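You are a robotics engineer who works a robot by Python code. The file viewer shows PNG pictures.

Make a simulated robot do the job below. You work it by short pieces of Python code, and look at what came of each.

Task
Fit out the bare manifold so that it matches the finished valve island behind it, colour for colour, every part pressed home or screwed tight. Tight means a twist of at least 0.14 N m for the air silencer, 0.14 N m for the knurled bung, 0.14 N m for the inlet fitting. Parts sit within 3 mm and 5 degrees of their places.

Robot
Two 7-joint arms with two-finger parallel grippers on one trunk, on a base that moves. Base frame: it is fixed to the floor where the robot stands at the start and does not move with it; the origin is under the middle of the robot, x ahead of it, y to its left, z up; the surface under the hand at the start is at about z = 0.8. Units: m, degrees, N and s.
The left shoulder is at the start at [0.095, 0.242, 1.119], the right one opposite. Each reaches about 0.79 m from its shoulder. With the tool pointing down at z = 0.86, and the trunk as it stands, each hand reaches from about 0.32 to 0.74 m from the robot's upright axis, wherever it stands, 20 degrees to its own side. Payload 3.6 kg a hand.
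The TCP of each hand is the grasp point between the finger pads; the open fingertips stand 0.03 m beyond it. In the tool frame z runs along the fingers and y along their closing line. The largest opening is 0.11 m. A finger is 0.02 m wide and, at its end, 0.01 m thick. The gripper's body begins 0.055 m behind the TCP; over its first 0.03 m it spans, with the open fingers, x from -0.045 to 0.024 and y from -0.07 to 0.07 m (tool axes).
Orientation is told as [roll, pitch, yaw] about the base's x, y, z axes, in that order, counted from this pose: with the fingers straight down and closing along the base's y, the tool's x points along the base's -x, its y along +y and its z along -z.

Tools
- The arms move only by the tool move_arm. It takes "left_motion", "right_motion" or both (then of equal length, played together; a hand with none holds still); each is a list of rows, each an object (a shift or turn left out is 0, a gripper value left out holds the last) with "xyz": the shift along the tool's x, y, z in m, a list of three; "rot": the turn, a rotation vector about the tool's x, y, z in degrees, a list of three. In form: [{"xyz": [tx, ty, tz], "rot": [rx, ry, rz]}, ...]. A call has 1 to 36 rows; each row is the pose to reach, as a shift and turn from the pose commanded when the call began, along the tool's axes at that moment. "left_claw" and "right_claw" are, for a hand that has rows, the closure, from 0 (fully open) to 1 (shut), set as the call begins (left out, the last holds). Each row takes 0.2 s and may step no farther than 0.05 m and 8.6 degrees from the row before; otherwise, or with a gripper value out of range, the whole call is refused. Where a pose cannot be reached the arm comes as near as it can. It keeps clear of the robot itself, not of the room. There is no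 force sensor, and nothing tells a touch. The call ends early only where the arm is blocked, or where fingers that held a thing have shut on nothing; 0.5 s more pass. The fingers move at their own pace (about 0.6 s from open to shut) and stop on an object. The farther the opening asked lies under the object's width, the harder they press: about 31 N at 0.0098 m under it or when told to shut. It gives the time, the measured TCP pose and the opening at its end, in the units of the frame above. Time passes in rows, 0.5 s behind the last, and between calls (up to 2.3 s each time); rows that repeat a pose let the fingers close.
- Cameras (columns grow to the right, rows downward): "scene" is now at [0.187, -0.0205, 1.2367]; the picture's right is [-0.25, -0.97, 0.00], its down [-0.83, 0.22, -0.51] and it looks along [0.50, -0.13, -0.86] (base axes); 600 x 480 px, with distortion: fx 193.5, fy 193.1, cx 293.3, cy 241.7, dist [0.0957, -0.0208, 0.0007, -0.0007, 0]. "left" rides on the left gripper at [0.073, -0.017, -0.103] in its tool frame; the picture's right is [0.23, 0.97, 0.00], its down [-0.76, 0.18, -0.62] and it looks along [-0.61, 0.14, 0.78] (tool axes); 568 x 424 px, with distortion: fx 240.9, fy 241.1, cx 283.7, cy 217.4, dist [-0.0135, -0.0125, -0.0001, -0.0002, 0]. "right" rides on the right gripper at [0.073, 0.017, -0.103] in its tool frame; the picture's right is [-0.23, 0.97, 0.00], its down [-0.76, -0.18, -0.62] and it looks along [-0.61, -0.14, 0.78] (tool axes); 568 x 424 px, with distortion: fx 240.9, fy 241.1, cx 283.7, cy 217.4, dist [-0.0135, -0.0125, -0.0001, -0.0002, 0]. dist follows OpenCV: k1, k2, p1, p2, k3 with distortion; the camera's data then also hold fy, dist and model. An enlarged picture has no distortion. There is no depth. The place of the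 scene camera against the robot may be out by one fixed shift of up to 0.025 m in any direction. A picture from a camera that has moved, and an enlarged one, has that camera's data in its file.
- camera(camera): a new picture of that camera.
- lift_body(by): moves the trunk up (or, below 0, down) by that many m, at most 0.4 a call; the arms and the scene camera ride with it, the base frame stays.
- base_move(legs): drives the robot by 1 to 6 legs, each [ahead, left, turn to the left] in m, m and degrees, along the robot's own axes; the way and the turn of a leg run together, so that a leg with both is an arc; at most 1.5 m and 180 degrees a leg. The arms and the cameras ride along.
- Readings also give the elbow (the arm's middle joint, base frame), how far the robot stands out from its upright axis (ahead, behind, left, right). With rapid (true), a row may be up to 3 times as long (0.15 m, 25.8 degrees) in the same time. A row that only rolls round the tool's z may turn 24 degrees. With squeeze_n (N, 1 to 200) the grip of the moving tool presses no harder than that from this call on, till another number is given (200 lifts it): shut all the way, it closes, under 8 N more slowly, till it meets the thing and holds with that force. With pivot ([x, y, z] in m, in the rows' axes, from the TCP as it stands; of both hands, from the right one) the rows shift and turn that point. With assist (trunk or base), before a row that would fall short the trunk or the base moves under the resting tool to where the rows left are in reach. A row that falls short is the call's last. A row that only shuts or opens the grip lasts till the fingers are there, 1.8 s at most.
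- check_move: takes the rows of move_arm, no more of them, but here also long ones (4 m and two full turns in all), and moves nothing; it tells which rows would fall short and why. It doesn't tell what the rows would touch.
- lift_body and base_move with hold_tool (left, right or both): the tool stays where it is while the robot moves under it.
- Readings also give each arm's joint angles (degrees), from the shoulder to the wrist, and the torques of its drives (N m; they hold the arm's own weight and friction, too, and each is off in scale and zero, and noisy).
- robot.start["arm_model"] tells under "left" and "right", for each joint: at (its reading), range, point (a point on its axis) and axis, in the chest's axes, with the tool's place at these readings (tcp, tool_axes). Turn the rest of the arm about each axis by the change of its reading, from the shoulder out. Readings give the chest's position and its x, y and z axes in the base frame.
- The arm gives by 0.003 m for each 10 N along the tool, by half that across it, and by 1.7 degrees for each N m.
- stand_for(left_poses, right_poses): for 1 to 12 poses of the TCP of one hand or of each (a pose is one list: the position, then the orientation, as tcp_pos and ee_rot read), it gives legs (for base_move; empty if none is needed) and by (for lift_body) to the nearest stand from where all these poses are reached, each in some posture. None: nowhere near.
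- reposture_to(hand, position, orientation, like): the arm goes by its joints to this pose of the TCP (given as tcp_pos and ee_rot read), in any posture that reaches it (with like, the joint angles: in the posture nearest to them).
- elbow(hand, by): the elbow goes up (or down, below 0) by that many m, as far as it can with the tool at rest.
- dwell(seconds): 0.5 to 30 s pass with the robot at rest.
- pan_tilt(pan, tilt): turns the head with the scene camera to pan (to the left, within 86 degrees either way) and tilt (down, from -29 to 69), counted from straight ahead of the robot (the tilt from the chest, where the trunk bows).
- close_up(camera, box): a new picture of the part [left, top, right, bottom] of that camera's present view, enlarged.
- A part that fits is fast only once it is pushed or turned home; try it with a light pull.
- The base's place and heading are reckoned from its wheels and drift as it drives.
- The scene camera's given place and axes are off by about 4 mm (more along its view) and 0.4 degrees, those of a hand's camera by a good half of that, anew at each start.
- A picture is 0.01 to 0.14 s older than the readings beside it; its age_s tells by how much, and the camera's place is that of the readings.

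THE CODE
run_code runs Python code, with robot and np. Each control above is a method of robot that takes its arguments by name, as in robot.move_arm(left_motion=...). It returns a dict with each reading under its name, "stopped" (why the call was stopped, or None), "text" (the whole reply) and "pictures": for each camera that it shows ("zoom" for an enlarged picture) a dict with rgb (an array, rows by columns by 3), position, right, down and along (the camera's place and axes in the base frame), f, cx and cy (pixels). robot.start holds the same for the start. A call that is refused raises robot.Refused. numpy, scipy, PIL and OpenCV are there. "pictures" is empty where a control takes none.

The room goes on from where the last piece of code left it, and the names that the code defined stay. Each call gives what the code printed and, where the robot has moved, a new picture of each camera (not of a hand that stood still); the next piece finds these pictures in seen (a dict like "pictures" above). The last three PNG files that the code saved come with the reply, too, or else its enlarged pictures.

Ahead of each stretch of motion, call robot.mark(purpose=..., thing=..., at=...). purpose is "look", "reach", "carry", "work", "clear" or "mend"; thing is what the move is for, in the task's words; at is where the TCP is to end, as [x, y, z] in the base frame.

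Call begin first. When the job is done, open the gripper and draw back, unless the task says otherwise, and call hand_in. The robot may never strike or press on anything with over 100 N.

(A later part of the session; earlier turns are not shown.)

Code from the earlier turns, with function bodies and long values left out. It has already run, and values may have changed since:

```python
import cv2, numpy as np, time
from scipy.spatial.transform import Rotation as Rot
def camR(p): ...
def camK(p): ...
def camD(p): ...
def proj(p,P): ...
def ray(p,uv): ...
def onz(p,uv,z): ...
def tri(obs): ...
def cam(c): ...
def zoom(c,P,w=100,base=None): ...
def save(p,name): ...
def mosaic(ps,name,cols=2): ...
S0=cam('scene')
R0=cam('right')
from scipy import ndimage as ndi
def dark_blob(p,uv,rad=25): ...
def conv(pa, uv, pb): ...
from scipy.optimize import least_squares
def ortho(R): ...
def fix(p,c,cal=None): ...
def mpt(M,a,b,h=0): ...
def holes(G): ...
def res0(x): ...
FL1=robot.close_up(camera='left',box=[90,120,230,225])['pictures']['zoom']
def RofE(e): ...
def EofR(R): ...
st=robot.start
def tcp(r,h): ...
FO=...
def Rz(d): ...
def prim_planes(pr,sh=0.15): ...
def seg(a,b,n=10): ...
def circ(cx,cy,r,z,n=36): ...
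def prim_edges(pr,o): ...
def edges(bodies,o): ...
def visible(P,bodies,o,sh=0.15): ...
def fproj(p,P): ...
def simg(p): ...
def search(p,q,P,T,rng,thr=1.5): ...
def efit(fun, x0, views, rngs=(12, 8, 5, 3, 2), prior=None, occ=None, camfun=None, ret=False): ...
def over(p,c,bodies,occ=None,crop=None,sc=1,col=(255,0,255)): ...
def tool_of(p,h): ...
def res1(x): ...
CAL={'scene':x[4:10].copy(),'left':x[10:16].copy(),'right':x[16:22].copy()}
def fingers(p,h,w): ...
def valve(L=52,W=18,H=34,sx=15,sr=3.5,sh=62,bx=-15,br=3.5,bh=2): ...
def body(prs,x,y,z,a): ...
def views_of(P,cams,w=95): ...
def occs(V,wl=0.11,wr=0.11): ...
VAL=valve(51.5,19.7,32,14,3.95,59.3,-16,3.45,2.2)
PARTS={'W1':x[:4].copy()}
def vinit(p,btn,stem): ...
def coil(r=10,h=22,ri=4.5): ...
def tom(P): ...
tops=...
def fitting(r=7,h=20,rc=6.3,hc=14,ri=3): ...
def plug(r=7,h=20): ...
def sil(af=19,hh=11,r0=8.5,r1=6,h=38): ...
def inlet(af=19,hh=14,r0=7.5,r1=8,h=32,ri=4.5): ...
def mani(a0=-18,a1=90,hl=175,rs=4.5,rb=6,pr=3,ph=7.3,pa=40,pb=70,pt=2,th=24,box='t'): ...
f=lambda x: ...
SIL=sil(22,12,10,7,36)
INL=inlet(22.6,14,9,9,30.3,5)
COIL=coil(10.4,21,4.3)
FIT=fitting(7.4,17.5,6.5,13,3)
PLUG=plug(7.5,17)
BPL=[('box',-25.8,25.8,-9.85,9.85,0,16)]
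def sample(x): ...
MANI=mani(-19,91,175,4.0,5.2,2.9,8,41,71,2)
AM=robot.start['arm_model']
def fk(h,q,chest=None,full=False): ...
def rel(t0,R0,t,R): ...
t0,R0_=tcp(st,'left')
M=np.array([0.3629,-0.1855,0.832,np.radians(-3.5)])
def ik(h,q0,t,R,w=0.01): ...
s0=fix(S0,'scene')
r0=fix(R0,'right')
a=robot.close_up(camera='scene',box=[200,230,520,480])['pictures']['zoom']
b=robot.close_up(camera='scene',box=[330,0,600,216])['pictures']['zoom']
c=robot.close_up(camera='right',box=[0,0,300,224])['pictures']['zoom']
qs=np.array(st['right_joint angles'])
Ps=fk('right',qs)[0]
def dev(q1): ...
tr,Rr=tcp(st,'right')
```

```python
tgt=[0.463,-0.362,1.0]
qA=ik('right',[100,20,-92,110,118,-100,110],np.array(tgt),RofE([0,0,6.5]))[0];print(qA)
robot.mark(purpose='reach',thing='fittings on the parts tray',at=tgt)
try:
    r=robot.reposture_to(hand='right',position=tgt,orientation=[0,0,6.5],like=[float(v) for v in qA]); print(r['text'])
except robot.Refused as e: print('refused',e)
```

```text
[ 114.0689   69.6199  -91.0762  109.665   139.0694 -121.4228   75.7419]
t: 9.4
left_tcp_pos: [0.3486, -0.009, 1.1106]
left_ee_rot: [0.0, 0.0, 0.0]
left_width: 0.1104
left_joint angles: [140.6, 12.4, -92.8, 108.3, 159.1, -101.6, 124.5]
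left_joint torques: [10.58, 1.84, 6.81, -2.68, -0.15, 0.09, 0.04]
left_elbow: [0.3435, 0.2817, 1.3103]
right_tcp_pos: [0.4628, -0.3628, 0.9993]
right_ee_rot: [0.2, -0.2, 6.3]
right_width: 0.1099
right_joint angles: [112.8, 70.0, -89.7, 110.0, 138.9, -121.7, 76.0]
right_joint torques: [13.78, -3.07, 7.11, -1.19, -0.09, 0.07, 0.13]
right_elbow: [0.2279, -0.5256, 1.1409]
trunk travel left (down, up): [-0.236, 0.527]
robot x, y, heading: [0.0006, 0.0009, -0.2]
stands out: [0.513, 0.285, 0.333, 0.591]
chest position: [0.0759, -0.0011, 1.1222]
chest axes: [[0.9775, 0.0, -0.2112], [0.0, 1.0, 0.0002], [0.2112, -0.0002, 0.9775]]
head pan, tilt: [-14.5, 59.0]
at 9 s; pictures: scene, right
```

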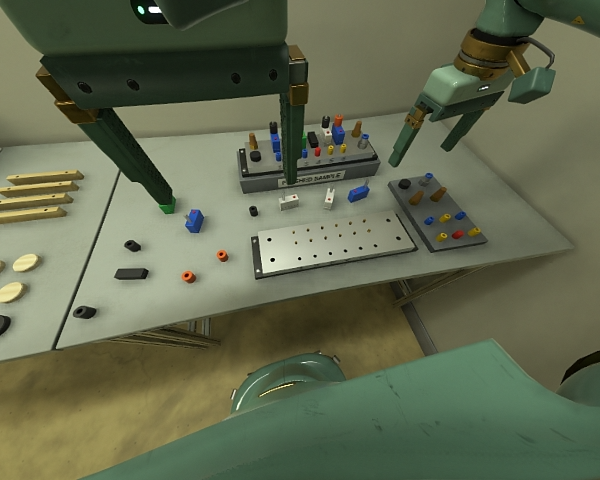

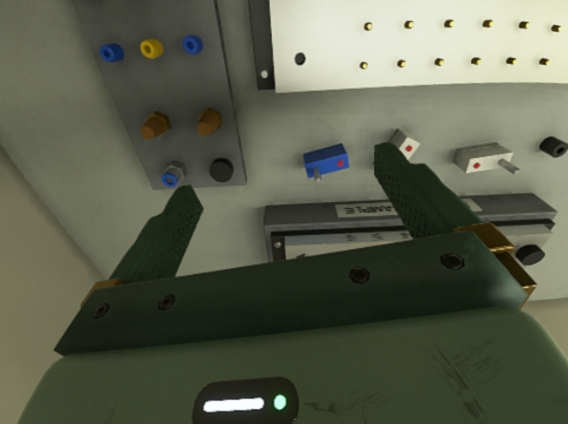

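```python
LAST=r
p=seen['right'];tt,RR=tool_of(p,'right');print(tt,EofR(RR),fk('right',r['right_joint angles'])[0])
# keep the parts in the manifold's frame
Mold=M.copy()
def tom(P): return Rz(-np.degrees(M[3]))@(np.array(P)-M[:3])*1000
o=fix(S0,'scene')['position']*1000
PM={}
for n,x in PARTS.items():
    P=x[:3].copy()
    if n in('B1','O1','O2','K3','BP'): P=o+(P-o)*(802-o[2])/(P[2]-o[2])
    PM[n]=np.r_[tom(P/1000),x[3]-np.degrees(M[3])]; PM[n][2]=-14 if n in tops else -30
    print(n,PM[n].round(1))
robot.mark(purpose='reach',thing='bare manifold (stand so that both hands reach it)',at=[0.393,-0.437,1.0])
r=LAST=robot.base_move(legs=[[0,0,-10]]);print(r['text'])
```

```text
[ 0.4612 -0.3633  1.0001] [ 0.1335 -0.1251  6.4434] [ 0.4618 -0.3627  0.9988]
W1 [181.   81.6 -30.   97.5]
W2 [171.3 -31.6 -30.  -25.6]
B2 [ 175.7 -118.7  -30.   -76.4]
B1 [161.5 326.4 -30.  165.5]
G [236.6 396.6 -30.  179.3]
O1 [ 50.6 262.6 -30.    3.5]
O2 [ 11.7 332.  -30.    3.5]
K1 [171.8 179.6 -30.    3.5]
K2 [116.3 459.5 -30.    3.5]
K3 [-20.9 511.  -30.    3.5]
BP [ 45.7 449.  -30.   79.6]
bung [ 175.9 -250.   -14.    13. ]
inlet [ 176.  -310.3  -14.    -0.1]
sil1 [ 115.8 -249.9  -14.    -0.1]
sil2 [ 115.8 -310.   -14.    -0.1]
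FB1 [  45.6 -249.3  -14.     3.5]
FY1 [  45.7 -289.9  -14.     3.2]
FB2 [  45.8 -329.8  -14.     2.8]
FY2 [  -4.7 -249.8  -14.    -6.3]
FR [  -4.5 -289.9  -14.     8.6]
FY3 [  -4.4 -329.9  -14.     3.9]
t: 10.6
left_tcp_pos: [0.3429, -0.0677, 1.109]
left_ee_rot: [0.0, 0.0, -9.8]
left_width: 0.1104
left_joint angles: [140.6, 12.4, -92.8, 108.2, 159.1, -101.6, 124.5]
left_joint torques: [10.88, 2.17, 7.07, -2.37, -0.18, 0.15, 0.05]
left_elbow: [0.383, 0.22, 1.3128]
right_tcp_pos: [0.3953, -0.4345, 0.9995]
right_ee_rot: [0.0, -0.1, -3.4]
right_width: 0.1099
right_joint angles: [113.0, 69.9, -89.7, 110.1, 139.1, -121.9, 76.2]
right_joint torques: [13.88, -2.78, 6.94, -1.27, 0.03, -0.07, 0.13]
right_elbow: [0.133, -0.5546, 1.1441]
trunk travel left (down, up): [-0.236, 0.527]
robot x, y, heading: [-0.0001, -0.0031, -9.9]
stands out: [0.513, 0.295, 0.334, 0.59]
chest position: [0.0759, -0.0119, 1.1228]
chest axes: [[0.9629, -0.1676, -0.2114], [0.1714, 0.9852, -0.0003], [0.2083, -0.0359, 0.9774]]
head pan, tilt: [-14.5, 59.0]
at 11 s; pictures: scene, right, left
```

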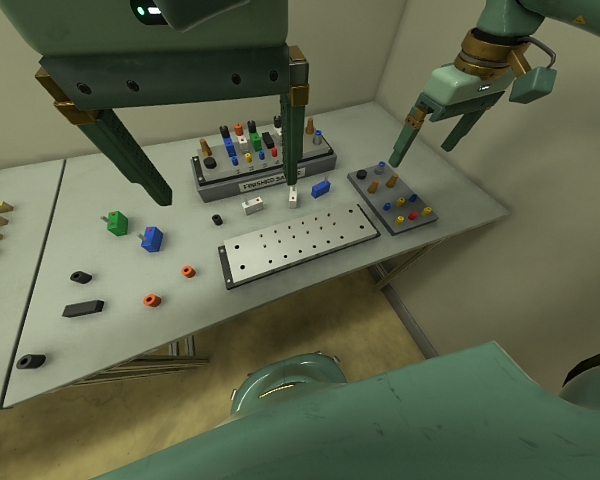

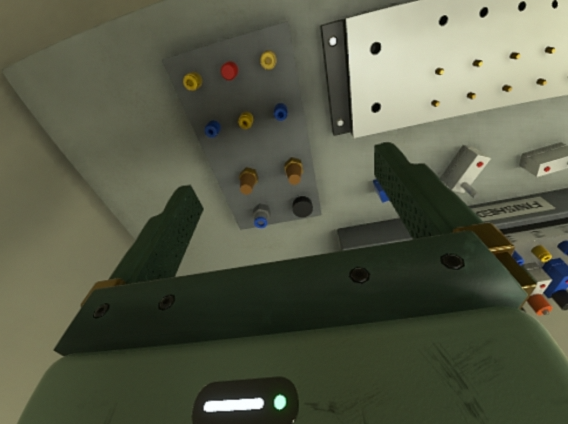

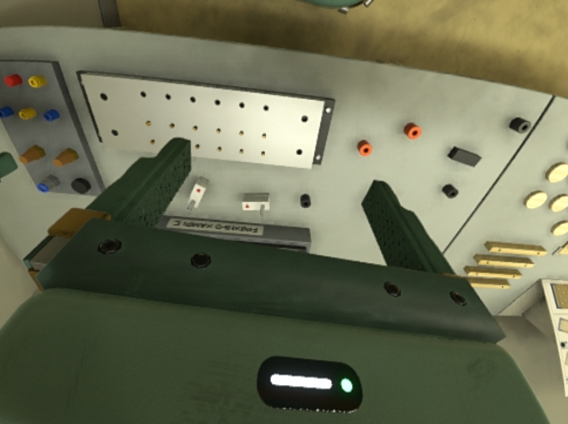

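```python
CH=(np.array(r['chest position']),ortho(np.array(r['chest axes']).T))
for n,ab in dict(bung=(176,-250),inlet=(176,-310),sil1=(116,-250),sil2=(116,-310),FB1=(46,-250),FY1=(46,-290),FB2=(46,-330),FY2=(-4,-250),FR=(-4,-290),FY3=(-4,-330)).items(): PM[n]=np.array([*ab,-14,0.])
BUNG=[('cyl',0,0,14.1,14.1,4,16,'ts')]
MOD=dict(W1=VAL,W2=VAL,B1=VAL,B2=VAL,G=VAL,BP=BPL,O1=COIL,O2=COIL,K1=COIL,K2=COIL,K3=COIL,bung=BUNG,inlet=INL,sil1=SIL,sil2=SIL,FB1=FIT,FB2=FIT,FY1=FIT,FY2=FIT,FY3=FIT,FR=PLUG)
def W(a,b,h): return mpt(M,a/1e3,b/1e3,h/1e3)
def MA(): return np.degrees(M[3])
def mbody(prs,a,b,h,an=0,ta=0,tb=0): return (prs,W(a,b,h),Rz(MA())@Rot.from_rotvec([ta,tb,0],degrees=True).as_matrix()@Rz(an))
def noedge(prs): return [tuple(p[:4] if p[0]=='hex' else p[:7])+('',) for p in prs if p[0] in('box','cyl','hex')]
def moved(q,x):
    q2=dict(q); q2['position']=q['position']+np.array(x[:3])/1e3; R=Rot.from_rotvec(x[3:6],degrees=True).as_matrix()
    q2['right'],q2['down'],q2['along']=camR(q)@R.T; return q2
def tiles_for(c,base,P,w):
    H,Wd=base['rgb'].shape[:2]; q=fix(base,c); Q=(P-q['position'])@camR(q).T; P=P[(Q[:,2]>0.02)&(np.hypot(Q[:,0],Q[:,1])/Q[:,2]<1.5)]
    if len(P)==0: return []
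    uv=np.atleast_2d(proj(q,P)); uv=uv[(uv[:,0]>2)&(uv[:,0]<Wd-3)&(uv[:,1]>2)&(uv[:,1]<H-3)]; out=[]; h=w*H/Wd
    while len(uv) and len(out)<6:
        l=min(max(uv[:,0].min()-8,0),Wd-w); s=uv[uv[:,0]<l+w]; t=min(max(s[:,1].min()-8,0),H-h)
        out.append(robot.close_up(camera=c,box=[int(l),int(t),int(l+w),int(t+h)])['pictures']['zoom'])
        k=(uv[:,0]<=l+w)&(uv[:,1]<=t+h)&(uv[:,1]>=t); uv=uv[~k]
    return out
OBS=[]; HELD={'left':None,'right':None}
def handocc(w=None):
    o=[]
    for h in('left','right'):
        t,R=tcp(LAST,h); w=LAST[h+'_width']*500
        o.append(([('box',-11,11,w-1,w+11,-60,30,''),('box',-11,11,-w-11,-w+1,-60,30,''),('box',-12,12,w,w+17,-60,4,''),('box',-12,12,-w-17,-w,-60,4,''),('box',-45,26,-70,70,-110,-52,''),('box',-40,40,-40,40,-230,-110,'')],t,R))
        if HELD[h]:
            n,tl,Rl=HELD[h]; o.append((noedge(MOD[n]),t+R@tl,R@Rl))
    return o
def partocc(skip=()): return [mbody(noedge(MOD[n]),*PM[n]) for n in PM if n not in skip and n not in [v[0] for v in HELD.values() if v]]
def locate(c,w=190,prior=(2,2,2,.12,.12,.12),rngs=(12,6,3,2),store=True,x0=np.zeros(6),extra=()):
    base=cam(c); q=fix(base,c); B=[mbody(MANI,0,0,0)]+list(extra); oc=handocc()+[b for b in partocc() if abs(tom(b[1])[1])<180 and tom(b[1])[0]<100]
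    P,T=edges(B,q['position']); v=visible(P,B,q['position'])&visible(P,oc,q['position'],-1.5); P,T=P[v],T[v]
    tl=tiles_for(c,base,P,w); fq=[fix(p,c) for p in tl]; x=np.array(x0,float)
    for rng in rngs:
        C=[]
        for p,qq in zip(tl,fq):
            m,n,ok,wt=search(p,moved(qq,x),P,T,rng,thr=3); ok&=((P-qq['position'])@qq['along']>0.02); C.append((P[ok],m[ok],n[ok],wt[ok]))
        def r(x): return np.concatenate([((fproj(moved(qq,x),Pk)-m)*n).sum(1)*wt for qq,(Pk,m,n,wt) in zip(fq,C)]+[np.repeat((x-x0)/np.array(prior)/2,16)])
        s=least_squares(r,x,loss='cauchy',f_scale=max(.5,rng/4)); x=s.x
    N=len(s.fun)-96; J=s.jac[:N]; I=J.T@J/4
    qq=moved(q,x); info=dict(n=N,mad=round(float(np.median(abs(s.fun[:N]))),2))
    if store: OBS.append(dict(c=c,raw={k:v for k,v in base.items() if k not in('rgb','_s')},pos=tom(qq['position']),R=Rz(-MA())@camR(qq).T,I=I,info=info,t=LAST['t']))
    return x,info,[moved(f,x) for f in fq],base
ims=[]
for c in('scene','left','right'):
    x,info,tl,base=locate(c,w=130,prior=(6,6,6,.6,.6,.6),rngs=(20,14,8,4,2)); print(c,x,info,len(tl)); ims.append(over(tl[0],None,[mbody(MANI,0,0,0)]))
mosaic(ims,'t.png',3)
SAMP=robot.close_up(camera='scene',box=[195,105,295,185])['pictures']['zoom'];save(cv2.resize(SAMP['rgb'],None,fx=1.5,fy=1.5),'s.png')
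```

```text
scene [ 1.061  -0.4457  0.6658  0.0074  0.0562 -0.1823] {'n': 1420, 'mad': 0.14} 2
left [ 0.9573 -0.6439  0.7509 -0.0202 -0.03   -0.3036] {'n': 1186, 'mad': 0.16} 2
right [ 0.2614 -0.5728 -0.7936 -0.029  -0.0034 -0.1626] {'n': 1484, 'mad': 0.26} 4
at 11 s; pictures: t.png, s.png
```

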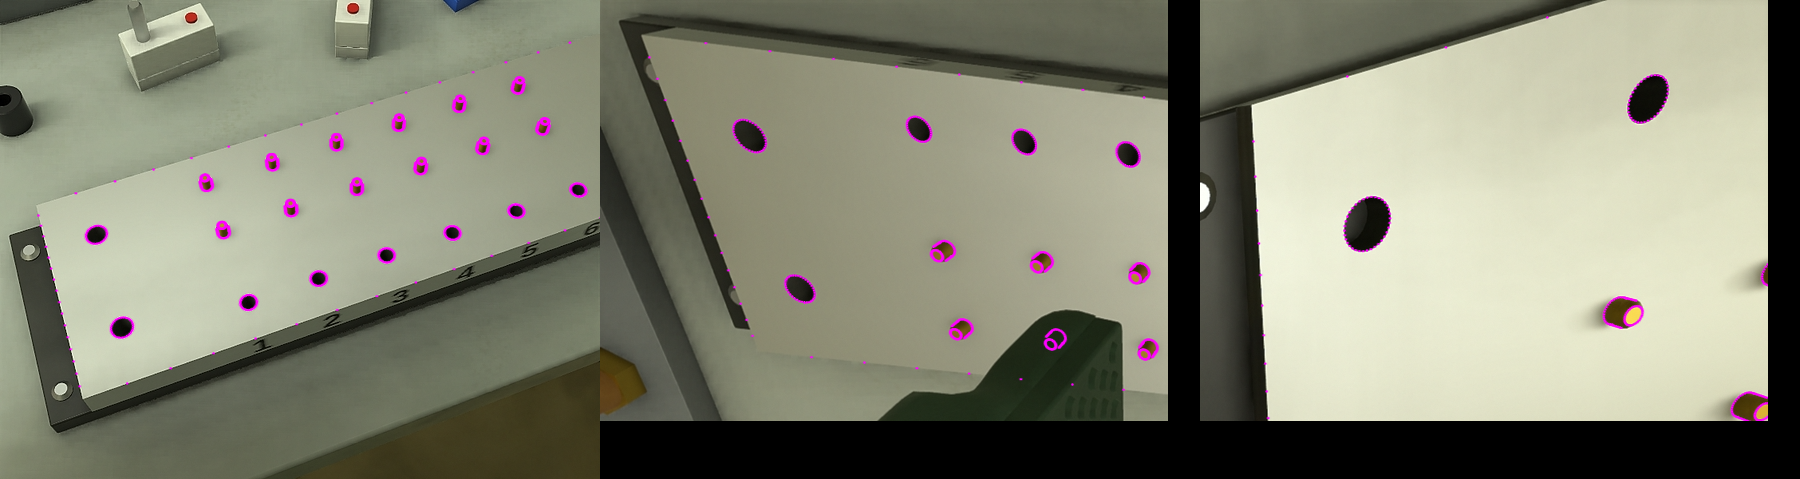

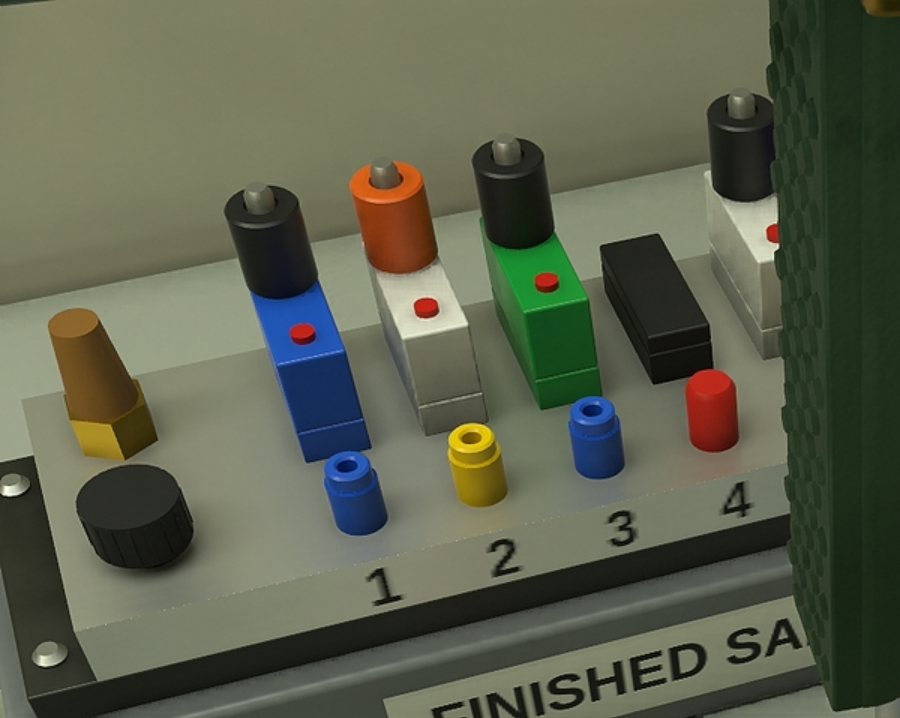

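```python
def calibrate(verbose=True):
    global M,CAL
    Ls=[np.linalg.cholesky(np.linalg.inv(np.linalg.inv(o['I']+1e-6*np.eye(6))*4+np.diag([.1,.1,.1,.02,.02,.02])**2)) for o in OBS]
    def res(x):
        Mx=x[:4];cal={'scene':x[4:10],'left':x[10:16],'right':x[16:22]};r=[]
        for o,L in zip(OBS,Ls):
            q=fix(o['raw'],o['c'],cal); pos=mpt(Mx,*o['pos']/1e3); R=Rz(np.degrees(Mx[3]))@o['R']
            d=np.r_[(pos-q['position'])*1e3,Rot.from_matrix(R@camR(q)).as_rotvec(degrees=True)]
            Cv=np.linalg.inv(L@L.T)+np.diag([.6,.6,.6,.08,.08,.08])**2; r+=list(np.linalg.solve(np.linalg.cholesky(Cv),d)); o['d']=d
        for h,p,uv,sx,sy in FO:
            t,R=tool_of(p,h); r+=list((proj(fix(p,h,cal),t+R@np.array([sx*x[22],sy*x[23],x[24]]))-uv)/1.0)
        r+=list(cal['scene'][:3]/np.radians(.4))+list(cal['scene'][3:]/0.015)+[(x[23]-0.055)/0.0005,(x[24]-0.029)/0.002]
        for c in('left','right'): r+=list(cal[c][:3]/np.radians(.25))+list(cal[c][3:]/0.0025)
        return np.array(r)
    s=least_squares(res,np.r_[M,CAL['scene'],CAL['left'],CAL['right'],0.0095,0.055,0.029],x_scale=0.001); x=s.x; sd=np.sqrt(np.diag(np.linalg.inv(s.jac.T@s.jac)))
    M=x[:4].copy();CAL={'scene':x[4:10].copy(),'left':x[10:16].copy(),'right':x[16:22].copy()}
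    print('M',M,MA(),sd[:4],'finger',x[22:])
    if verbose:
        print(x[4:22].reshape(3,6))
        for o in OBS[-14:]: print(o['c'],o['t'],o['d'].round(2))
calibrate()
q=fix(FL1,'left');t,R=tool_of(FL1,'left')
for uv in[(412.5,86.5),(388,80),(355,74),(325,88),(270,152),(212,152),(125,237),(5,340)]:
    o=R.T@(q['position']-t); d=R.T@ray(q,uv); print(((o+d*(0.0095-o[0])/d[0])*1000).round(1))
# motion helpers
CMD={'left':tcp(LAST,'left'),'right':tcp(LAST,'right')}
CMD['left']=(CMD['left'][0],-9.8);CMD['right']=(CMD['right'][0],-3.3)   # position, yaw (unwrapped); tool always straight down
def rows_of(h,poses):
    t0,y0=CMD[h]; R0=RofE([0,0,y0]); return [{'xyz':[float(v) for v in R0.T@(np.array(t)-t0)],'rot':[0,0,float(-(y-y0))]} for t,y in poses]
def send(h,poses,width=None,sq=None,quiet=False):
    global LAST,CH
    for k in range(0,len(poses),36):
        ps=poses[k:k+36]; kw={h+'_motion':rows_of(h,ps)}
        if width is not None and k==0: kw[h+'_claw']=float(np.clip(1-width/110,0,1))
        if sq is not None: kw['squeeze_n']=sq
        r=LAST=robot.move_arm(**kw); CMD[h]=(np.array(ps[-1][0],float),ps[-1][1]); CH=(np.array(r['chest position']),ortho(np.array(r['chest axes']).T))
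        if r['stopped']: print('STOPPED',r['text']); raise RuntimeError(r['stopped'])
    if not quiet: print('t',r['t'],'cmd',tom(CMD[h][0]).round(1),round(CMD[h][1],1),'read-cmd',(tom(r[h+'_tcp_pos'])-tom(CMD[h][0])).round(1),r[h+'_ee_rot'],'w',r[h+'_width'],'j7',r[h+'_joint angles'][6],'tq',r[h+'_joint torques'])
    return r
def path(h,wps,yaw=None,vmax=0.045,wmax=8.2,blend=0.03,acc=0.012,yawspan=None,start=None):
    # blended polyline, eased at both ends; yaw turns between the first and last corner
    t0,y0=start or CMD[h]; yaw=y0 if yaw is None else yaw; P=[np.array(t0)]+[np.array(w,float) for w in wps]; pts=[P[0]]; marks=[]
    for i in range(1,len(P)-1):
        a,b=P[i-1]-P[i],P[i+1]-P[i]; la,lb=np.linalg.norm(a),np.linalg.norm(b)
        va,vb=abs(a[2])>.9*la,abs(b[2])>.9*lb
        A=P[i]+a/la*min(blend*(1 if va else 2),la*.5);B=P[i]+b/lb*min(blend*(1 if vb else 2),lb*.5)
        pts+=list(np.linspace(pts[-1],A,60)[1:]); u=np.linspace(0,1,40)[1:,None]; marks.append(len(pts)); pts+=list((1-u)**2*A+2*u*(1-u)*P[i]+u**2*B); marks.append(len(pts)-1)
    pts+=list(np.linspace(pts[-1],P[-1],60)[1:]); pts=np.array(pts); ds=np.linalg.norm(np.diff(pts,axis=0),axis=1)+1e-9; s=np.r_[0,np.cumsum(ds)]
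    s0,s1=(s[marks[0]] if marks and yawspan!='early' else 0),(s[marks[-1]] if len(marks)>2 or (marks and yawspan=='early') else s[-1])
    Y=y0+(yaw-y0)*np.clip((s-s0)/(s1-s0),0,1); dY=abs(np.diff(Y))
    sm=(s[1:]+s[:-1])/2; v=np.minimum(vmax,np.sqrt(2*acc*np.minimum(sm,s[-1]-sm))); dt=np.maximum(ds/v,dY/wmax); T=np.r_[0,np.cumsum(dt)]
    n=max(1,int(np.ceil(T[-1]))); tt=np.linspace(0,T[-1],n+1)[1:]
    return [(np.array([np.interp(t,T,pts[:,k]) for k in range(3)]),float(np.interp(t,T,Y))) for t in tt]
def chk(h,poses): return robot.check_move(**{h+'_motion':rows_of(h,poses)})['text']
def mark(p,th,at): robot.mark(purpose=p,thing=th,at=[float(v) for v in at])
print(chk('left',[(W(45.7,449,3),76),(W(56,-18,70),-3.3),(W(56,-18,23),-3.3),(W(161,326,10),-18),(W(100,200,80),-100),(W(56,90,30),-183),(W(236,396,10),-184),(W(150,200,80),-100),(W(56,18,30),-3.3)]))
print(chk('left',[(W(181,81,10),4),(W(56,54,30),-93),(W(-21,511,3),-93),(W(70,18,60),-93),(W(171,180,3),-93),(W(70,-54,60),-93),(W(50,262,3),-93),(W(70,-90,60),-93)]))
```

```text
M [ 0.3619 -0.1847  0.8316 -0.0573] -3.2850290592069737 [0.0009 0.0005 0.0015 0.0015] finger [0.0096 0.0554 0.0278]
[[-0.0015  0.0061 -0.0027  0.0109  0.0029  0.0106]
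 [-0.0004 -0.008  -0.0015  0.001   0.0028  0.0016]
 [-0.0022  0.0002  0.0017  0.0015 -0.0006  0.0022]]
scene 10.6 [ 1.31  0.67  0.35 -0.09  0.18 -0.05]
left 10.6 [-0.43 -0.25  0.72  0.01 -0.03 -0.06]
right 10.6 [ 0.09 -0.08 -0.99  0.04 -0.06  0.04]
[  9.5 -55.4  27.6]
[  9.5 -58.9  28. ]
[  9.5 -63.3  27.6]
[  9.5 -65.   21.4]
[  9.5 -64.1   1.6]
[  9.5 -69.4  -1. ]
[  9.5 -68.9 -20.6]
[  9.5 -69.3 -38.4]
every row is in reach
left hand would fall short: row 8 (row 8: joint 2 at its end (1 is at the shoulder); short by 0.02 m and 0.0 degrees; no clear posture reaches the last pose from here; it does with the base 0.0 m ahead and -0.1 to the left; it does with the tool turned by [-11.0, -10.0, 0.0] degrees about the base axes; with assist the robot looks for a place from which the rows are in reach)
at 11 s; pictures: scene
```

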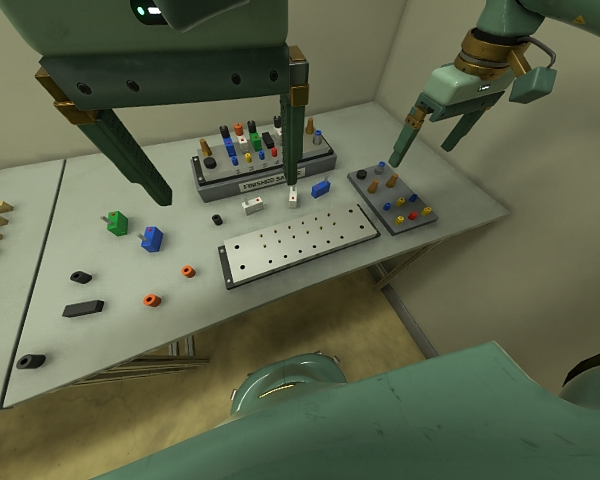

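```python
def fitpart(n,cams,free='xyn',w=None,rngs=(24,16,10,6,3,2),show=True):
    # a standing part, in the cameras as calibrated
    a,b,h,an=PM[n][:4]; V=[]
    for c in cams:
        base=cam(c); q=fix(base,c); uv=proj(q,edges([mbody(MOD[n],a,b,h,an)],q['position'])[0]); sz=uv.max(0)-uv.min(0)
        ww=max(95 if c!='scene' else 100,sz[0]*1.3+20,(sz[1]*1.3+20)*1.34); ce=(uv.max(0)+uv.min(0))/2
        V.append((c,zoom(c,np.array(base['position'])+ray(base,ce),ww,base)))
    f=lambda x:[mbody(MOD[n],*x)]
    x,info=efit(f,[a,b,h,an],V,occ=handocc()+partocc([n]),prior=[20,20,5 if 'z' in free else .005,20 if 'n' in free else .005],rngs=rngs)
    if show: mosaic([over(p,c,f(x),occ=handocc()) for c,p in V],'t.png',len(V))
    print(n,free,x.round(2),info); return x
a,b,h,an=PM['BP']; T=W(a,b,38)
mark('reach','blanking plate',W(a,b,4))
ps=path('left',[W(a,b,110),T],yaw=an+MA(),yawspan='early');print(len(ps))
send('left',ps,width=42)
x=fitpart('BP',['left'],'xyzn');x=fitpart('BP',['left','scene'],'xyzn');x=fitpart('BP',['left'])
```

```text
15
t 14.1 cmd [ 45.7 449.   38. ] 76.3 read-cmd [-2.3  1.7  2.6] [0.1, 0.0, 76.1] w 0.0427 j7 166.1 tq [8.26, -3.48, 6.97, 1.94, -0.18, 0.04, 0.02]
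numpy/_core/fromnumeric.py:3860: RuntimeWarning: Mean of empty slice.
  return _methods._mean(a, axis=axis, dtype=dtype,
numpy/_core/_methods.py:144: RuntimeWarning: invalid value encountered in scalar divide
  ret = ret.dtype.type(ret / rcount)
code7:94: RuntimeWarning: Mean of empty slice.
  n=sum(c[0].sum() for c in C); info=dict(n=int(n),mad=round(float(np.median(abs(s.fun[:n]))),2),inl=round(float((abs(s.fun[:n])<0.7).mean()),2))
BP xyzn [ 45.74 448.98 -30.    79.59] {'n': 0, 'mad': nan, 'inl': nan}
BP xyzn [ 45.74 448.98 -30.    79.59] {'n': 0, 'mad': nan, 'inl': nan}
BP xyn [ 45.74 448.98 -30.    79.59] {'n': 0, 'mad': nan, 'inl': nan}
at 14 s; pictures: scene, left, t.png
```

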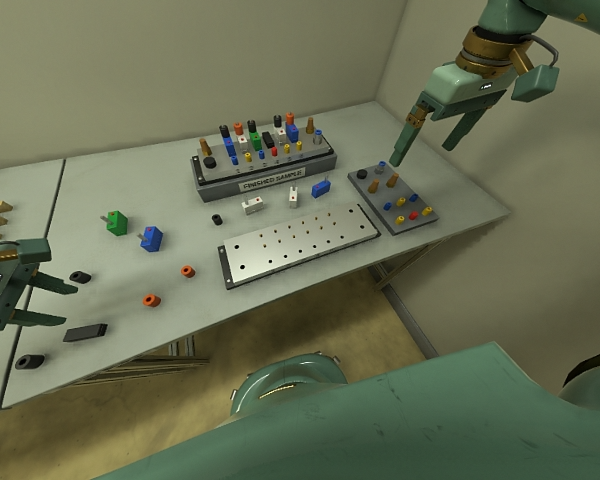

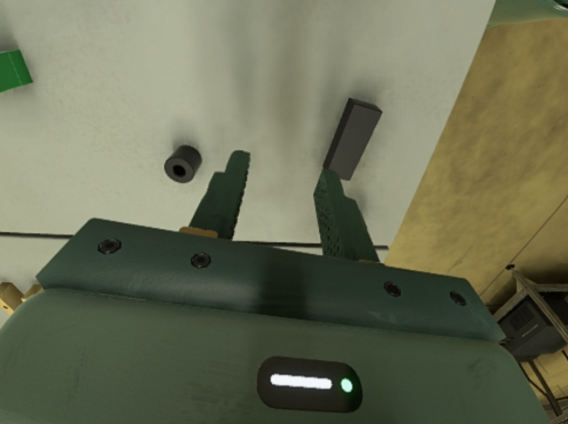

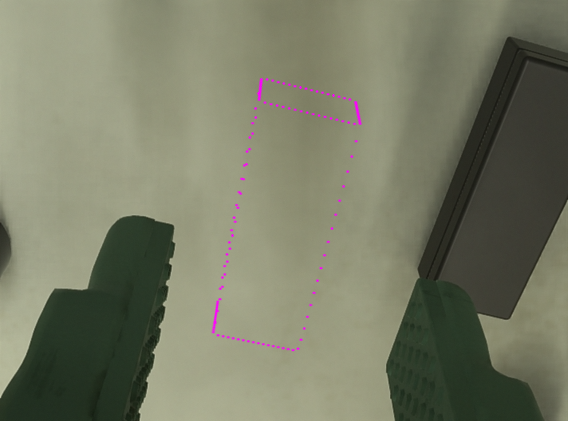

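```python
q=fix(seen['left'],'left'); A=tom(onz(q,(368,108),W(0,0,-14)[2]));Bq=tom(onz(q,(339,177),W(0,0,-14)[2])); print(A,Bq)
d=Bq-A; PM['BP']=np.array([*((A+Bq)/2)[:2],-30,np.degrees(np.arctan2(d[1],d[0]))])
for n in('K1','K2','K3','O1','O2','B1','G','W1','W2','B2'):
    print(PM[n].round(1),end=' '); PM[n]=fitpart(n,['scene'],'xy' if n[0] in'KO' else 'xyn',rngs=(10,6,4,2),show=False)
x=fitpart('K2',['left','scene'],'xyz')
x=fitpart('BP',['left'],'xyzn');x=fitpart('BP',['left']);PM['BP']=x;x=fitpart('BP',['left','scene'],'xyzn',rngs=(8,5,3,2))
print(LAST['text']);print(tom(tool_of(seen['left'],'left')[0]),tom(LAST['left_tcp_pos']),tom(fk('left',LAST['left_joint angles'])[0]))
```

```text
[ -6.3866 414.348  -14.    ] [  2.7851 463.0646 -14.    ]
[171.8 179.6 -30.    3.5] K1 xy [173.5  180.73 -30.     3.5 ] {'n': 111, 'mad': 0.19, 'inl': 0.95}
[116.3 459.5 -30.    3.5] K2 xy [116.87 461.26 -30.     3.5 ] {'n': 110, 'mad': 0.22, 'inl': 0.97}
[-20.9 511.  -30.    3.5] K3 xy [-21.09 512.48 -30.     3.5 ] {'n': 102, 'mad': 0.28, 'inl': 0.95}
[ 50.6 262.6 -30.    3.5] O1 xy [ 50.7  263.52 -30.     3.5 ] {'n': 111, 'mad': 0.2, 'inl': 0.95}
[ 11.7 332.  -30.    3.5] O2 xy [ 12.35 333.66 -30.     3.5 ] {'n': 112, 'mad': 0.24, 'inl': 0.92}
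[161.5 326.4 -30.  165.5] B1 xyn [162.   327.84 -30.   166.65] {'n': 274, 'mad': 0.27, 'inl': 0.91}
[236.6 396.6 -30.  179.3] G xyn [237.53 399.24 -30.   179.13] {'n': 267, 'mad': 0.3, 'inl': 0.87}
[181.   81.6 -30.   97.5] W1 xyn [181.9   81.96 -30.    97.64] {'n': 264, 'mad': 0.24, 'inl': 0.94}
[171.3 -31.6 -30.  -25.6] W2 xyn [171.9  -31.6  -30.   -25.59] {'n': 256, 'mad': 0.29, 'inl': 0.86}
[ 175.7 -118.7  -30.   -76.4] B2 xyn [ 175.66 -118.64  -30.    -76.51] {'n': 271, 'mad': 0.26, 'inl': 0.94}
K2 xyz [117.91 460.11 -29.75   3.5 ] {'n': 154, 'mad': 0.45, 'inl': 0.67}
BP xyzn [ -2.1  439.55 -31.83  77.92] {'n': 114, 'mad': 0.34, 'inl': 0.7}
BP xyn [ -1.45 439.13 -30.    77.59] {'n': 111, 'mad': 0.53, 'inl': 0.62}
BP xyzn [ -2.51 439.89 -30.73  75.67] {'n': 188, 'mad': 0.53, 'inl': 0.62}
t: 14.1
left_tcp_pos: [0.4311, 0.2628, 0.8722]
left_ee_rot: [0.1, 0.0, 76.1]
left_width: 0.0427
left_joint angles: [125.8, 75.9, -128.1, 130.9, 110.6, -89.2, 166.1]
left_joint torques: [8.26, -3.48, 6.97, 1.94, -0.18, 0.04, 0.02]
left_elbow: [0.2855, 0.4996, 1.1416]
right_tcp_pos: [0.3954, -0.4347, 0.9996]
right_ee_rot: [0.0, -0.1, -3.4]
right_width: 0.1099
right_joint angles: [113.4, 70.0, -89.7, 110.1, 139.5, -122.3, 76.5]
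right_joint torques: [12.96, -3.23, 7.38, -1.32, -0.03, 0.05, 0.11]
right_elbow: [0.1359, -0.554, 1.1434]
left joints allow a turn about the tool's z of: [340.0, 0.0]
trunk travel left (down, up): [-0.236, 0.527]
robot x, y, heading: [-0.0001, -0.0032, -9.8]
stands out: [0.513, 0.295, 0.61, 0.591]
chest position: [0.0764, -0.014, 1.1214]
chest axes: [[0.9627, -0.1667, -0.213], [0.1707, 0.9853, 0.0], [0.2098, -0.0363, 0.9771]]
head pan, tilt: [-14.5, 59.0]
[ 44.187  448.6519  40.7396] [ 43.403  450.6936  40.6085] [ 43.5907 449.1119  40.5867]
at 14 s; pictures: t.png
```

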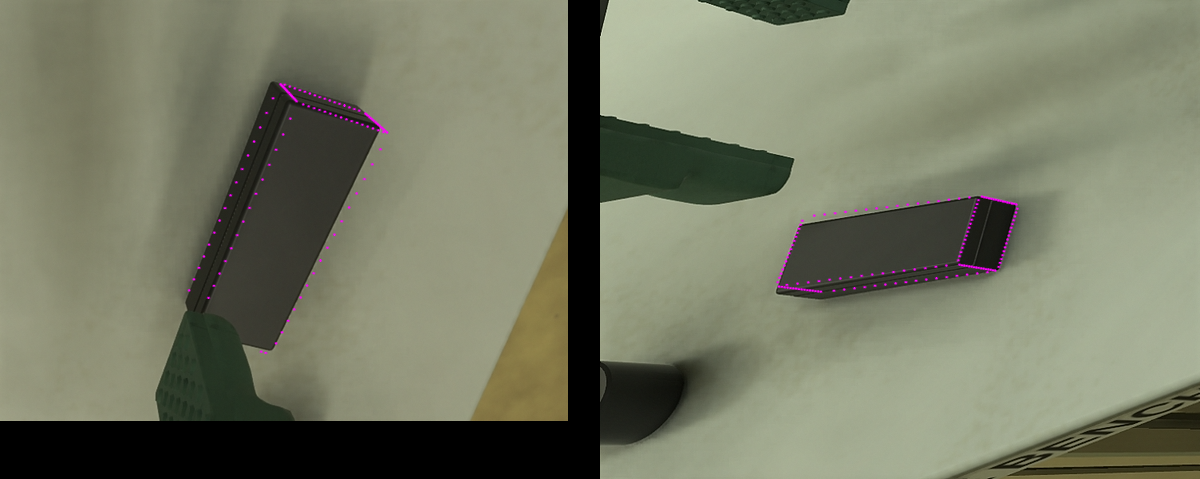

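```python
def gimg(p,sg=1.5):
    k='_g%g'%sg
    if k not in p:
        im=simg(p); gx=cv2.Sobel(im,cv2.CV_32F,1,0)/8; gy=cv2.Sobel(im,cv2.CV_32F,0,1)/8
        a,b,c=(gx*gx).sum(2),(gx*gy).sum(2),(gy*gy).sum(2); nrm=a+c+6
        p[k]=[cv2.GaussianBlur(v/nrm,(0,0),sg) for v in(a,b,c)]
    return p[k]
def coarse(f,x0,views,grid,occ=None,sg=1.5):
    import itertools
    pre=[];B0_=f(x0)
    for c,p in views:
        q=fix(p,c) if c else p; P,T=edges(B0_,q['position']); v=visible(P,B0_,q['position'])
        if occ: v&=visible(P,occ,q['position'],-.7)
        P,T=P[v],T[v]
        if len(P)<3: continue
        d=fproj(q,P+T*1e-4)-fproj(q,P); d/=np.linalg.norm(d,axis=1)[:,None]; pre.append((p,q,(P-B0_[0][1])@B0_[0][2],np.c_[-d[:,1],d[:,0]]))
    best=(-1e9,np.array(x0,float))
    for dx in itertools.product(*grid):
        x=np.array(x0,float);x[:len(dx)]+=dx; _,t,R=f(x)[0]; sc=0
        for p,q,Pl,n in pre:
            uv=fproj(q,Pl@R.T+t); a,b,c=[ndi.map_coordinates(g,[uv[:,1],uv[:,0]],order=1) for g in gimg(p,sg)]
            sc+=(a*n[:,0]**2+2*b*n[:,0]*n[:,1]+c*n[:,1]**2).sum()
        if sc>best[0]: best=(sc,x)
    return best[1]
def partview(c,bd,base=None,mg=20):
    base=base or cam(c); q=fix(base,c); uv=proj(q,edges([bd],q['position'])[0]); sz=uv.max(0)-uv.min(0)
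    ww=max(95 if c!='scene' else 100,sz[0]*1.2+mg,(sz[1]*1.2+mg)*1.34); ce=(uv.max(0)+uv.min(0))/2
    return zoom(c,np.array(base['position'])+ray(base,ce),min(ww,560),base)
def fitpart(n,cams,free='xyn',rngs=(6,4,3,2),show=True,span=4):
    x0=np.array(PM[n][:4]); V=[(c,partview(c,mbody(MOD[n],*x0))) for c in cams]; oc=handocc()+partocc([n])
    f=lambda x:[mbody(MOD[n],*x)]; g=np.arange(-span,span+.01,span/6)
    x=coarse(f,x0,V,[g,g,[0],[-2,0,2] if 'n' in free else [0]],oc,2)
    x,info=efit(f,x,V,occ=oc,prior=[20,20,5 if 'z' in free else .005,20 if 'n' in free else .005],rngs=rngs)
    if show: mosaic([over(p,c,f(x),occ=oc) for c,p in V],'t.png',len(V))
    print(n,cams,free,x.round(2),info); fitpart.info=info; return x
PM['BP'][3]=79.6
PM['BP']=fitpart('BP',['left']);x=fitpart('BP',['left','scene'],'xyzn')
def vtool(q,h):  # tool pose from a (calibrated, perhaps located) picture
    k=CAL[h]; Rr=Rot.from_rotvec(k[:3]).as_matrix()@camR(q); raw={'position':q['position']-Rr.T@k[3:],'right':Rr[0],'down':Rr[1],'along':Rr[2]}; return tool_of(raw,h)
def sync(h):
    t=(tool_of(cam(h),h)[0]); CMD[h]=(t,CMD[h][1])
sync('left')
a,b,h,an=PM['BP'];ps=path('left',[W(a,b,36),W(a,b,4)],yaw=an+MA(),yawspan='early',blend=.012);print(len(ps),chk('left',ps))
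```

```text
BP ['left'] xyn [ -1.4  439.08 -30.    77.7 ] {'n': 111, 'mad': 0.54, 'inl': 0.61}
BP ['left', 'scene'] xyzn [ -3.94 439.5  -29.65  78.14] {'n': 204, 'mad': 0.41, 'inl': 0.69}
5 every row is in reach
at 14 s; pictures: scene, t.png
```

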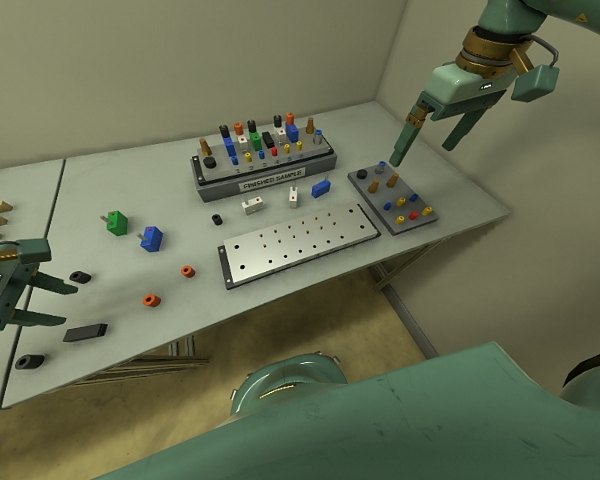

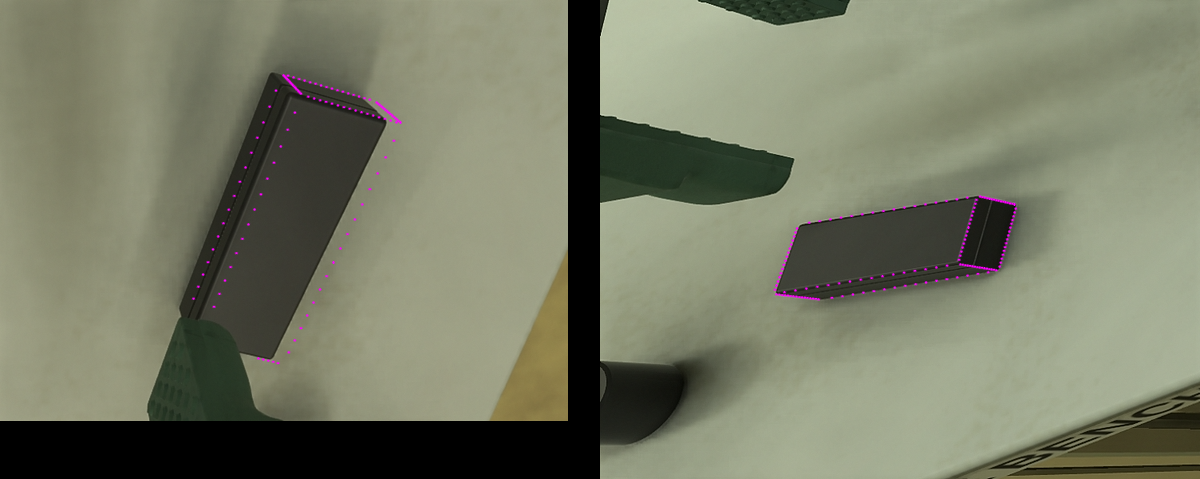

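```python
def gimg(p,sg=1.5):
    k='_g%g'%sg
    if k not in p:
        im=simg(p); gx=cv2.Sobel(im,cv2.CV_32F,1,0)/8; gy=cv2.Sobel(im,cv2.CV_32F,0,1)/8
        a,b,c=(gx*gx).sum(2),(gx*gy).sum(2),(gy*gy).sum(2); nrm=a+c+80
        p[k]=[cv2.GaussianBlur(v/nrm,(0,0),sg) for v in(a,b,c)]
    return p[k]
PM['BP']=fitpart('BP',['left'])
p=partview('left',mbody(BPL,*PM['BP']))
f=lambda x:[mbody([('box',-x[4]/2,x[4]/2,-x[5]/2,x[5]/2,0,x[6])],*x[:4])]
x,info=efit(f,[*PM['BP'],51.6,19.7,16],[('left',p)],occ=handocc(),prior=[9,9,.01,9,1,1,1],rngs=(4,3,2));print(x,info)
mosaic([over(p,'left',[mbody(BPL,*PM['BP'])],crop=700),over(p,'left',f(x),crop=700)],'t.png')
```

```text
BP ['left'] xyn [ -1.41 439.1  -30.    77.73] {'n': 111, 'mad': 0.53, 'inl': 0.63}
[ -1.6835 439.3132 -30.0002  78.0555  51.7847  19.8625  14.9669] {'n': 111, 'mad': 0.23, 'inl': 0.81}
at 14 s; pictures: t.png
```

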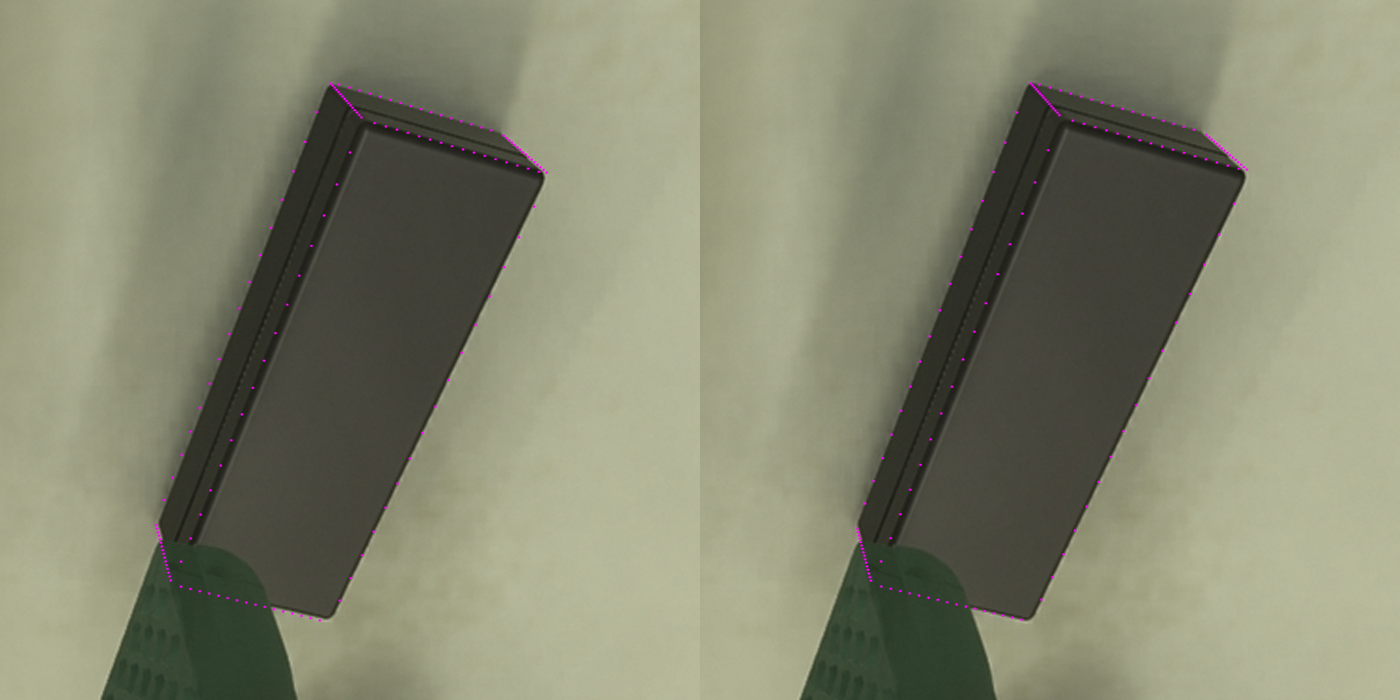

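```python
BPL=MOD['BP']=[('box',-25.9,25.9,-9.93,9.93,0,15.2)];PM['BP']=x[:4].copy()
a,b,h,an=PM['BP'];mark('reach','blanking plate',W(a,b,4))
send('left',path('left',[W(a,b,36),W(a,b,4)],yaw=an+MA(),yawspan='early',blend=.012,acc=.008))
x=fitpart('BP',['left'],'xyzn');x=fitpart('BP',['left']);print(tom(tool_of(cam('left'),'left')[0]))
```

```text
t 15.8 cmd [ -1.7 439.3   4. ] 74.8 read-cmd [ 0.3  0.2 -1.2] [0.2, 0.0, 75.0] w 0.0427 j7 171.4 tq [7.08, -1.62, 6.06, 2.74, -0.16, 0.07, -0.02]
BP ['left'] xyzn [ -5.6  443.29 -30.    76.09] {'n': 3, 'mad': 0.0, 'inl': 1.0}
BP ['left'] xyn [ -5.39 443.23 -30.    74.41] {'n': 4, 'mad': 0.07, 'inl': 1.0}
[ -0.0257 439.3099   2.6443]
at 16 s; pictures: scene, left, t.png
```

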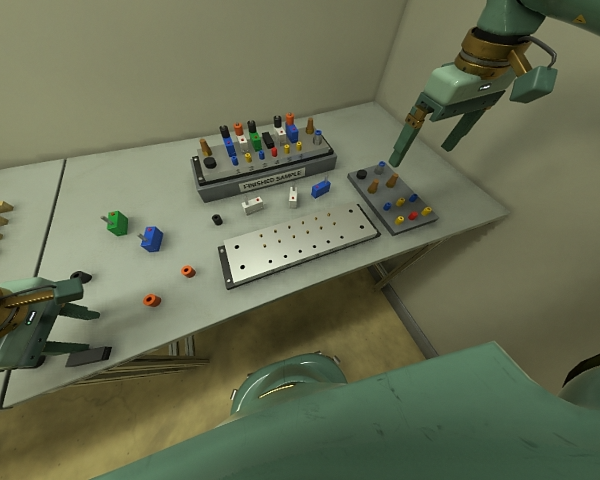

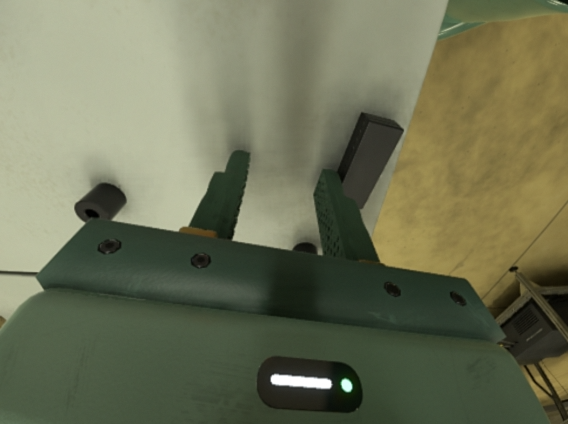

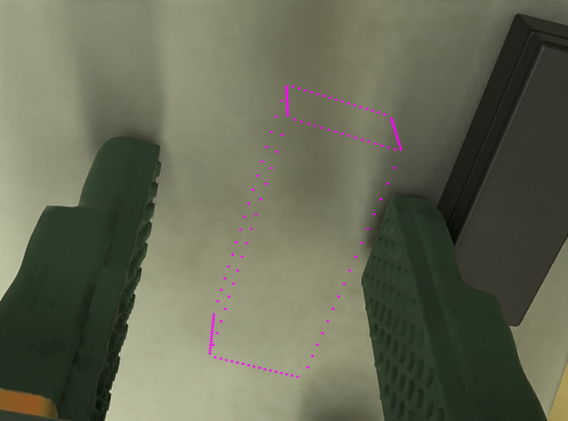

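```python
q=fix(seen['left'],'left'); A=tom(onz(q,(386,126),W(0,0,-14)[2]));print(A)
print('edge',tom(onz(q,(447,2),W(0,0,-30)[2])),tom(onz(q,(375,228),W(0,0,-30)[2])))
PM['BP']=np.array([A[0]+26*np.cos(np.radians(78)),A[1]+26*np.sin(np.radians(78)),-30,78])
PM['BP']=fitpart('BP',['left']);fitpart('BP',['scene']);fitpart('K3',['scene']);fitpart('K2',['scene'])
mosaic([over(zoom('left',W(*PM['BP'][:3]),260),'left',[mbody(BPL,*PM['BP'])]),zoom('scene',W(*PM['BP'][:3]),130)],'t.png')
print(LAST['text']);print([ (tom(p).round(0)) for p,y in ps])
```

```text
[-49.5033 404.9102 -14.    ]
edge [-68.6323 355.7205 -30.    ] [-69.2266 484.7263 -30.    ]
BP ['left'] xyn [-44.89 429.94 -30.    77.74] {'n': 97, 'mad': 0.55, 'inl': 0.6}
BP ['scene'] xyn [-48.34 430.34 -30.    78.25] {'n': 140, 'mad': 0.37, 'inl': 0.79}
K3 ['scene'] xyn [-24.6  508.75 -30.     1.5 ] {'n': 4, 'mad': 0.3, 'inl': 1.0}
K2 ['scene'] xyn [116.9  461.34 -30.     6.35] {'n': 64, 'mad': 0.17, 'inl': 0.95}
t: 15.8
left_tcp_pos: [0.3857, 0.2542, 0.8344]
left_ee_rot: [0.2, 0.0, 75.0]
left_width: 0.0427
left_joint angles: [115.1, 78.4, -126.6, 138.3, 98.3, -85.9, 171.4]
left_joint torques: [7.08, -1.62, 6.06, 2.74, -0.16, 0.07, -0.02]
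left_elbow: [0.2749, 0.5036, 1.1237]
right_tcp_pos: [0.3954, -0.4346, 0.9995]
right_ee_rot: [0.0, -0.1, -3.4]
right_width: 0.1099
right_joint angles: [113.2, 69.9, -89.8, 110.1, 139.2, -122.0, 76.3]
right_joint torques: [13.24, -1.9, 7.22, -1.33, -0.11, -0.01, 0.09]
right_elbow: [0.1348, -0.5555, 1.1469]
left joints allow a turn about the tool's z of: [340.0, 0.0]
trunk travel left (down, up): [-0.236, 0.527]
robot x, y, heading: [-0.0001, -0.0032, -9.8]
stands out: [0.513, 0.295, 0.612, 0.591]
chest position: [0.0756, -0.0127, 1.1226]
chest axes: [[0.963, -0.1668, -0.2117], [0.1707, 0.9853, 0.0], [0.2086, -0.0361, 0.9773]]
head pan, tilt: [-14.5, 59.0]
[array([ 38., 447.,  40.]), array([ 21., 444.,  38.]), array([ -1., 439.,  28.]), array([ -1., 439.,  10.]), array([ -1., 439.,   4.])]
at 16 s; pictures: t.png
```

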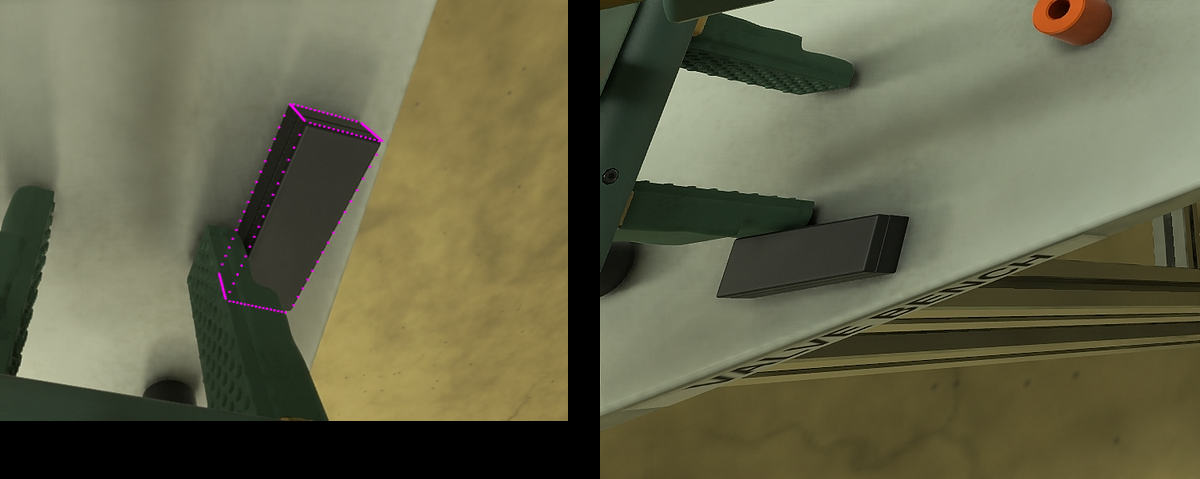

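```python
for k in range(3):
    for c in('left','scene'): print(c,cam(c)['age_s'],end=' ')
print()
for k in range(2): fitpart('BP',['scene'],show=False);fitpart('BP',['left'],show=False)
fitpart('K2',['left'],'xy',span=6)
fitpart('K2',['scene'],'xy',show=False)
zs=fix(zoom('scene',W(*PM['BP'][:3]),130),'scene');print(tom(onz(zs,(0,410),W(0,0,-30)[2])),tom(onz(zs,(598,179),W(0,0,-30)[2])))
a,b,h,an=PM['BP'];c0=tom(CMD['left'][0])
ps=path('left',[W(c0[0]+2,c0[1],28),W(a,b,28),W(a,b,4)],yaw=an+MA(),blend=.008);print(len(ps),chk('left',ps))
```

```text
left 0.05 scene 0.046 left 0.05 scene 0.046 left 0.05 scene 0.046 
BP ['scene'] xyn [-48.34 430.34 -30.    78.25] {'n': 140, 'mad': 0.36, 'inl': 0.8}
BP ['left'] xyn [-44.89 429.93 -30.    77.69] {'n': 96, 'mad': 0.52, 'inl': 0.61}
BP ['scene'] xyn [-48.34 430.34 -30.    78.25] {'n': 140, 'mad': 0.36, 'inl': 0.8}
BP ['left'] xyn [-44.89 429.93 -30.    77.69] {'n': 97, 'mad': 0.46, 'inl': 0.6}
K2 ['left'] xy [117.81 460.27 -30.     3.5 ] {'n': 17, 'mad': 0.3, 'inl': 0.76}
K2 ['scene'] xy [116.91 461.35 -30.     3.5 ] {'n': 64, 'mad': 0.21, 'inl': 0.97}
[-72.5459 504.3339 -30.    ] [-71.1257 293.9738 -30.    ]
6 left hand would fall short: row 3, 4, 5, 6 (row 3: joint 3, 4, 7 at its end (1 is at the shoulder); short by 0.007 m and 0.0 degrees; the last pose is in reach with the trunk moved by 0.05 m; with assist the robot looks for a place from which the rows are in reach)
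at 16 s; pictures: scene, t.png
```

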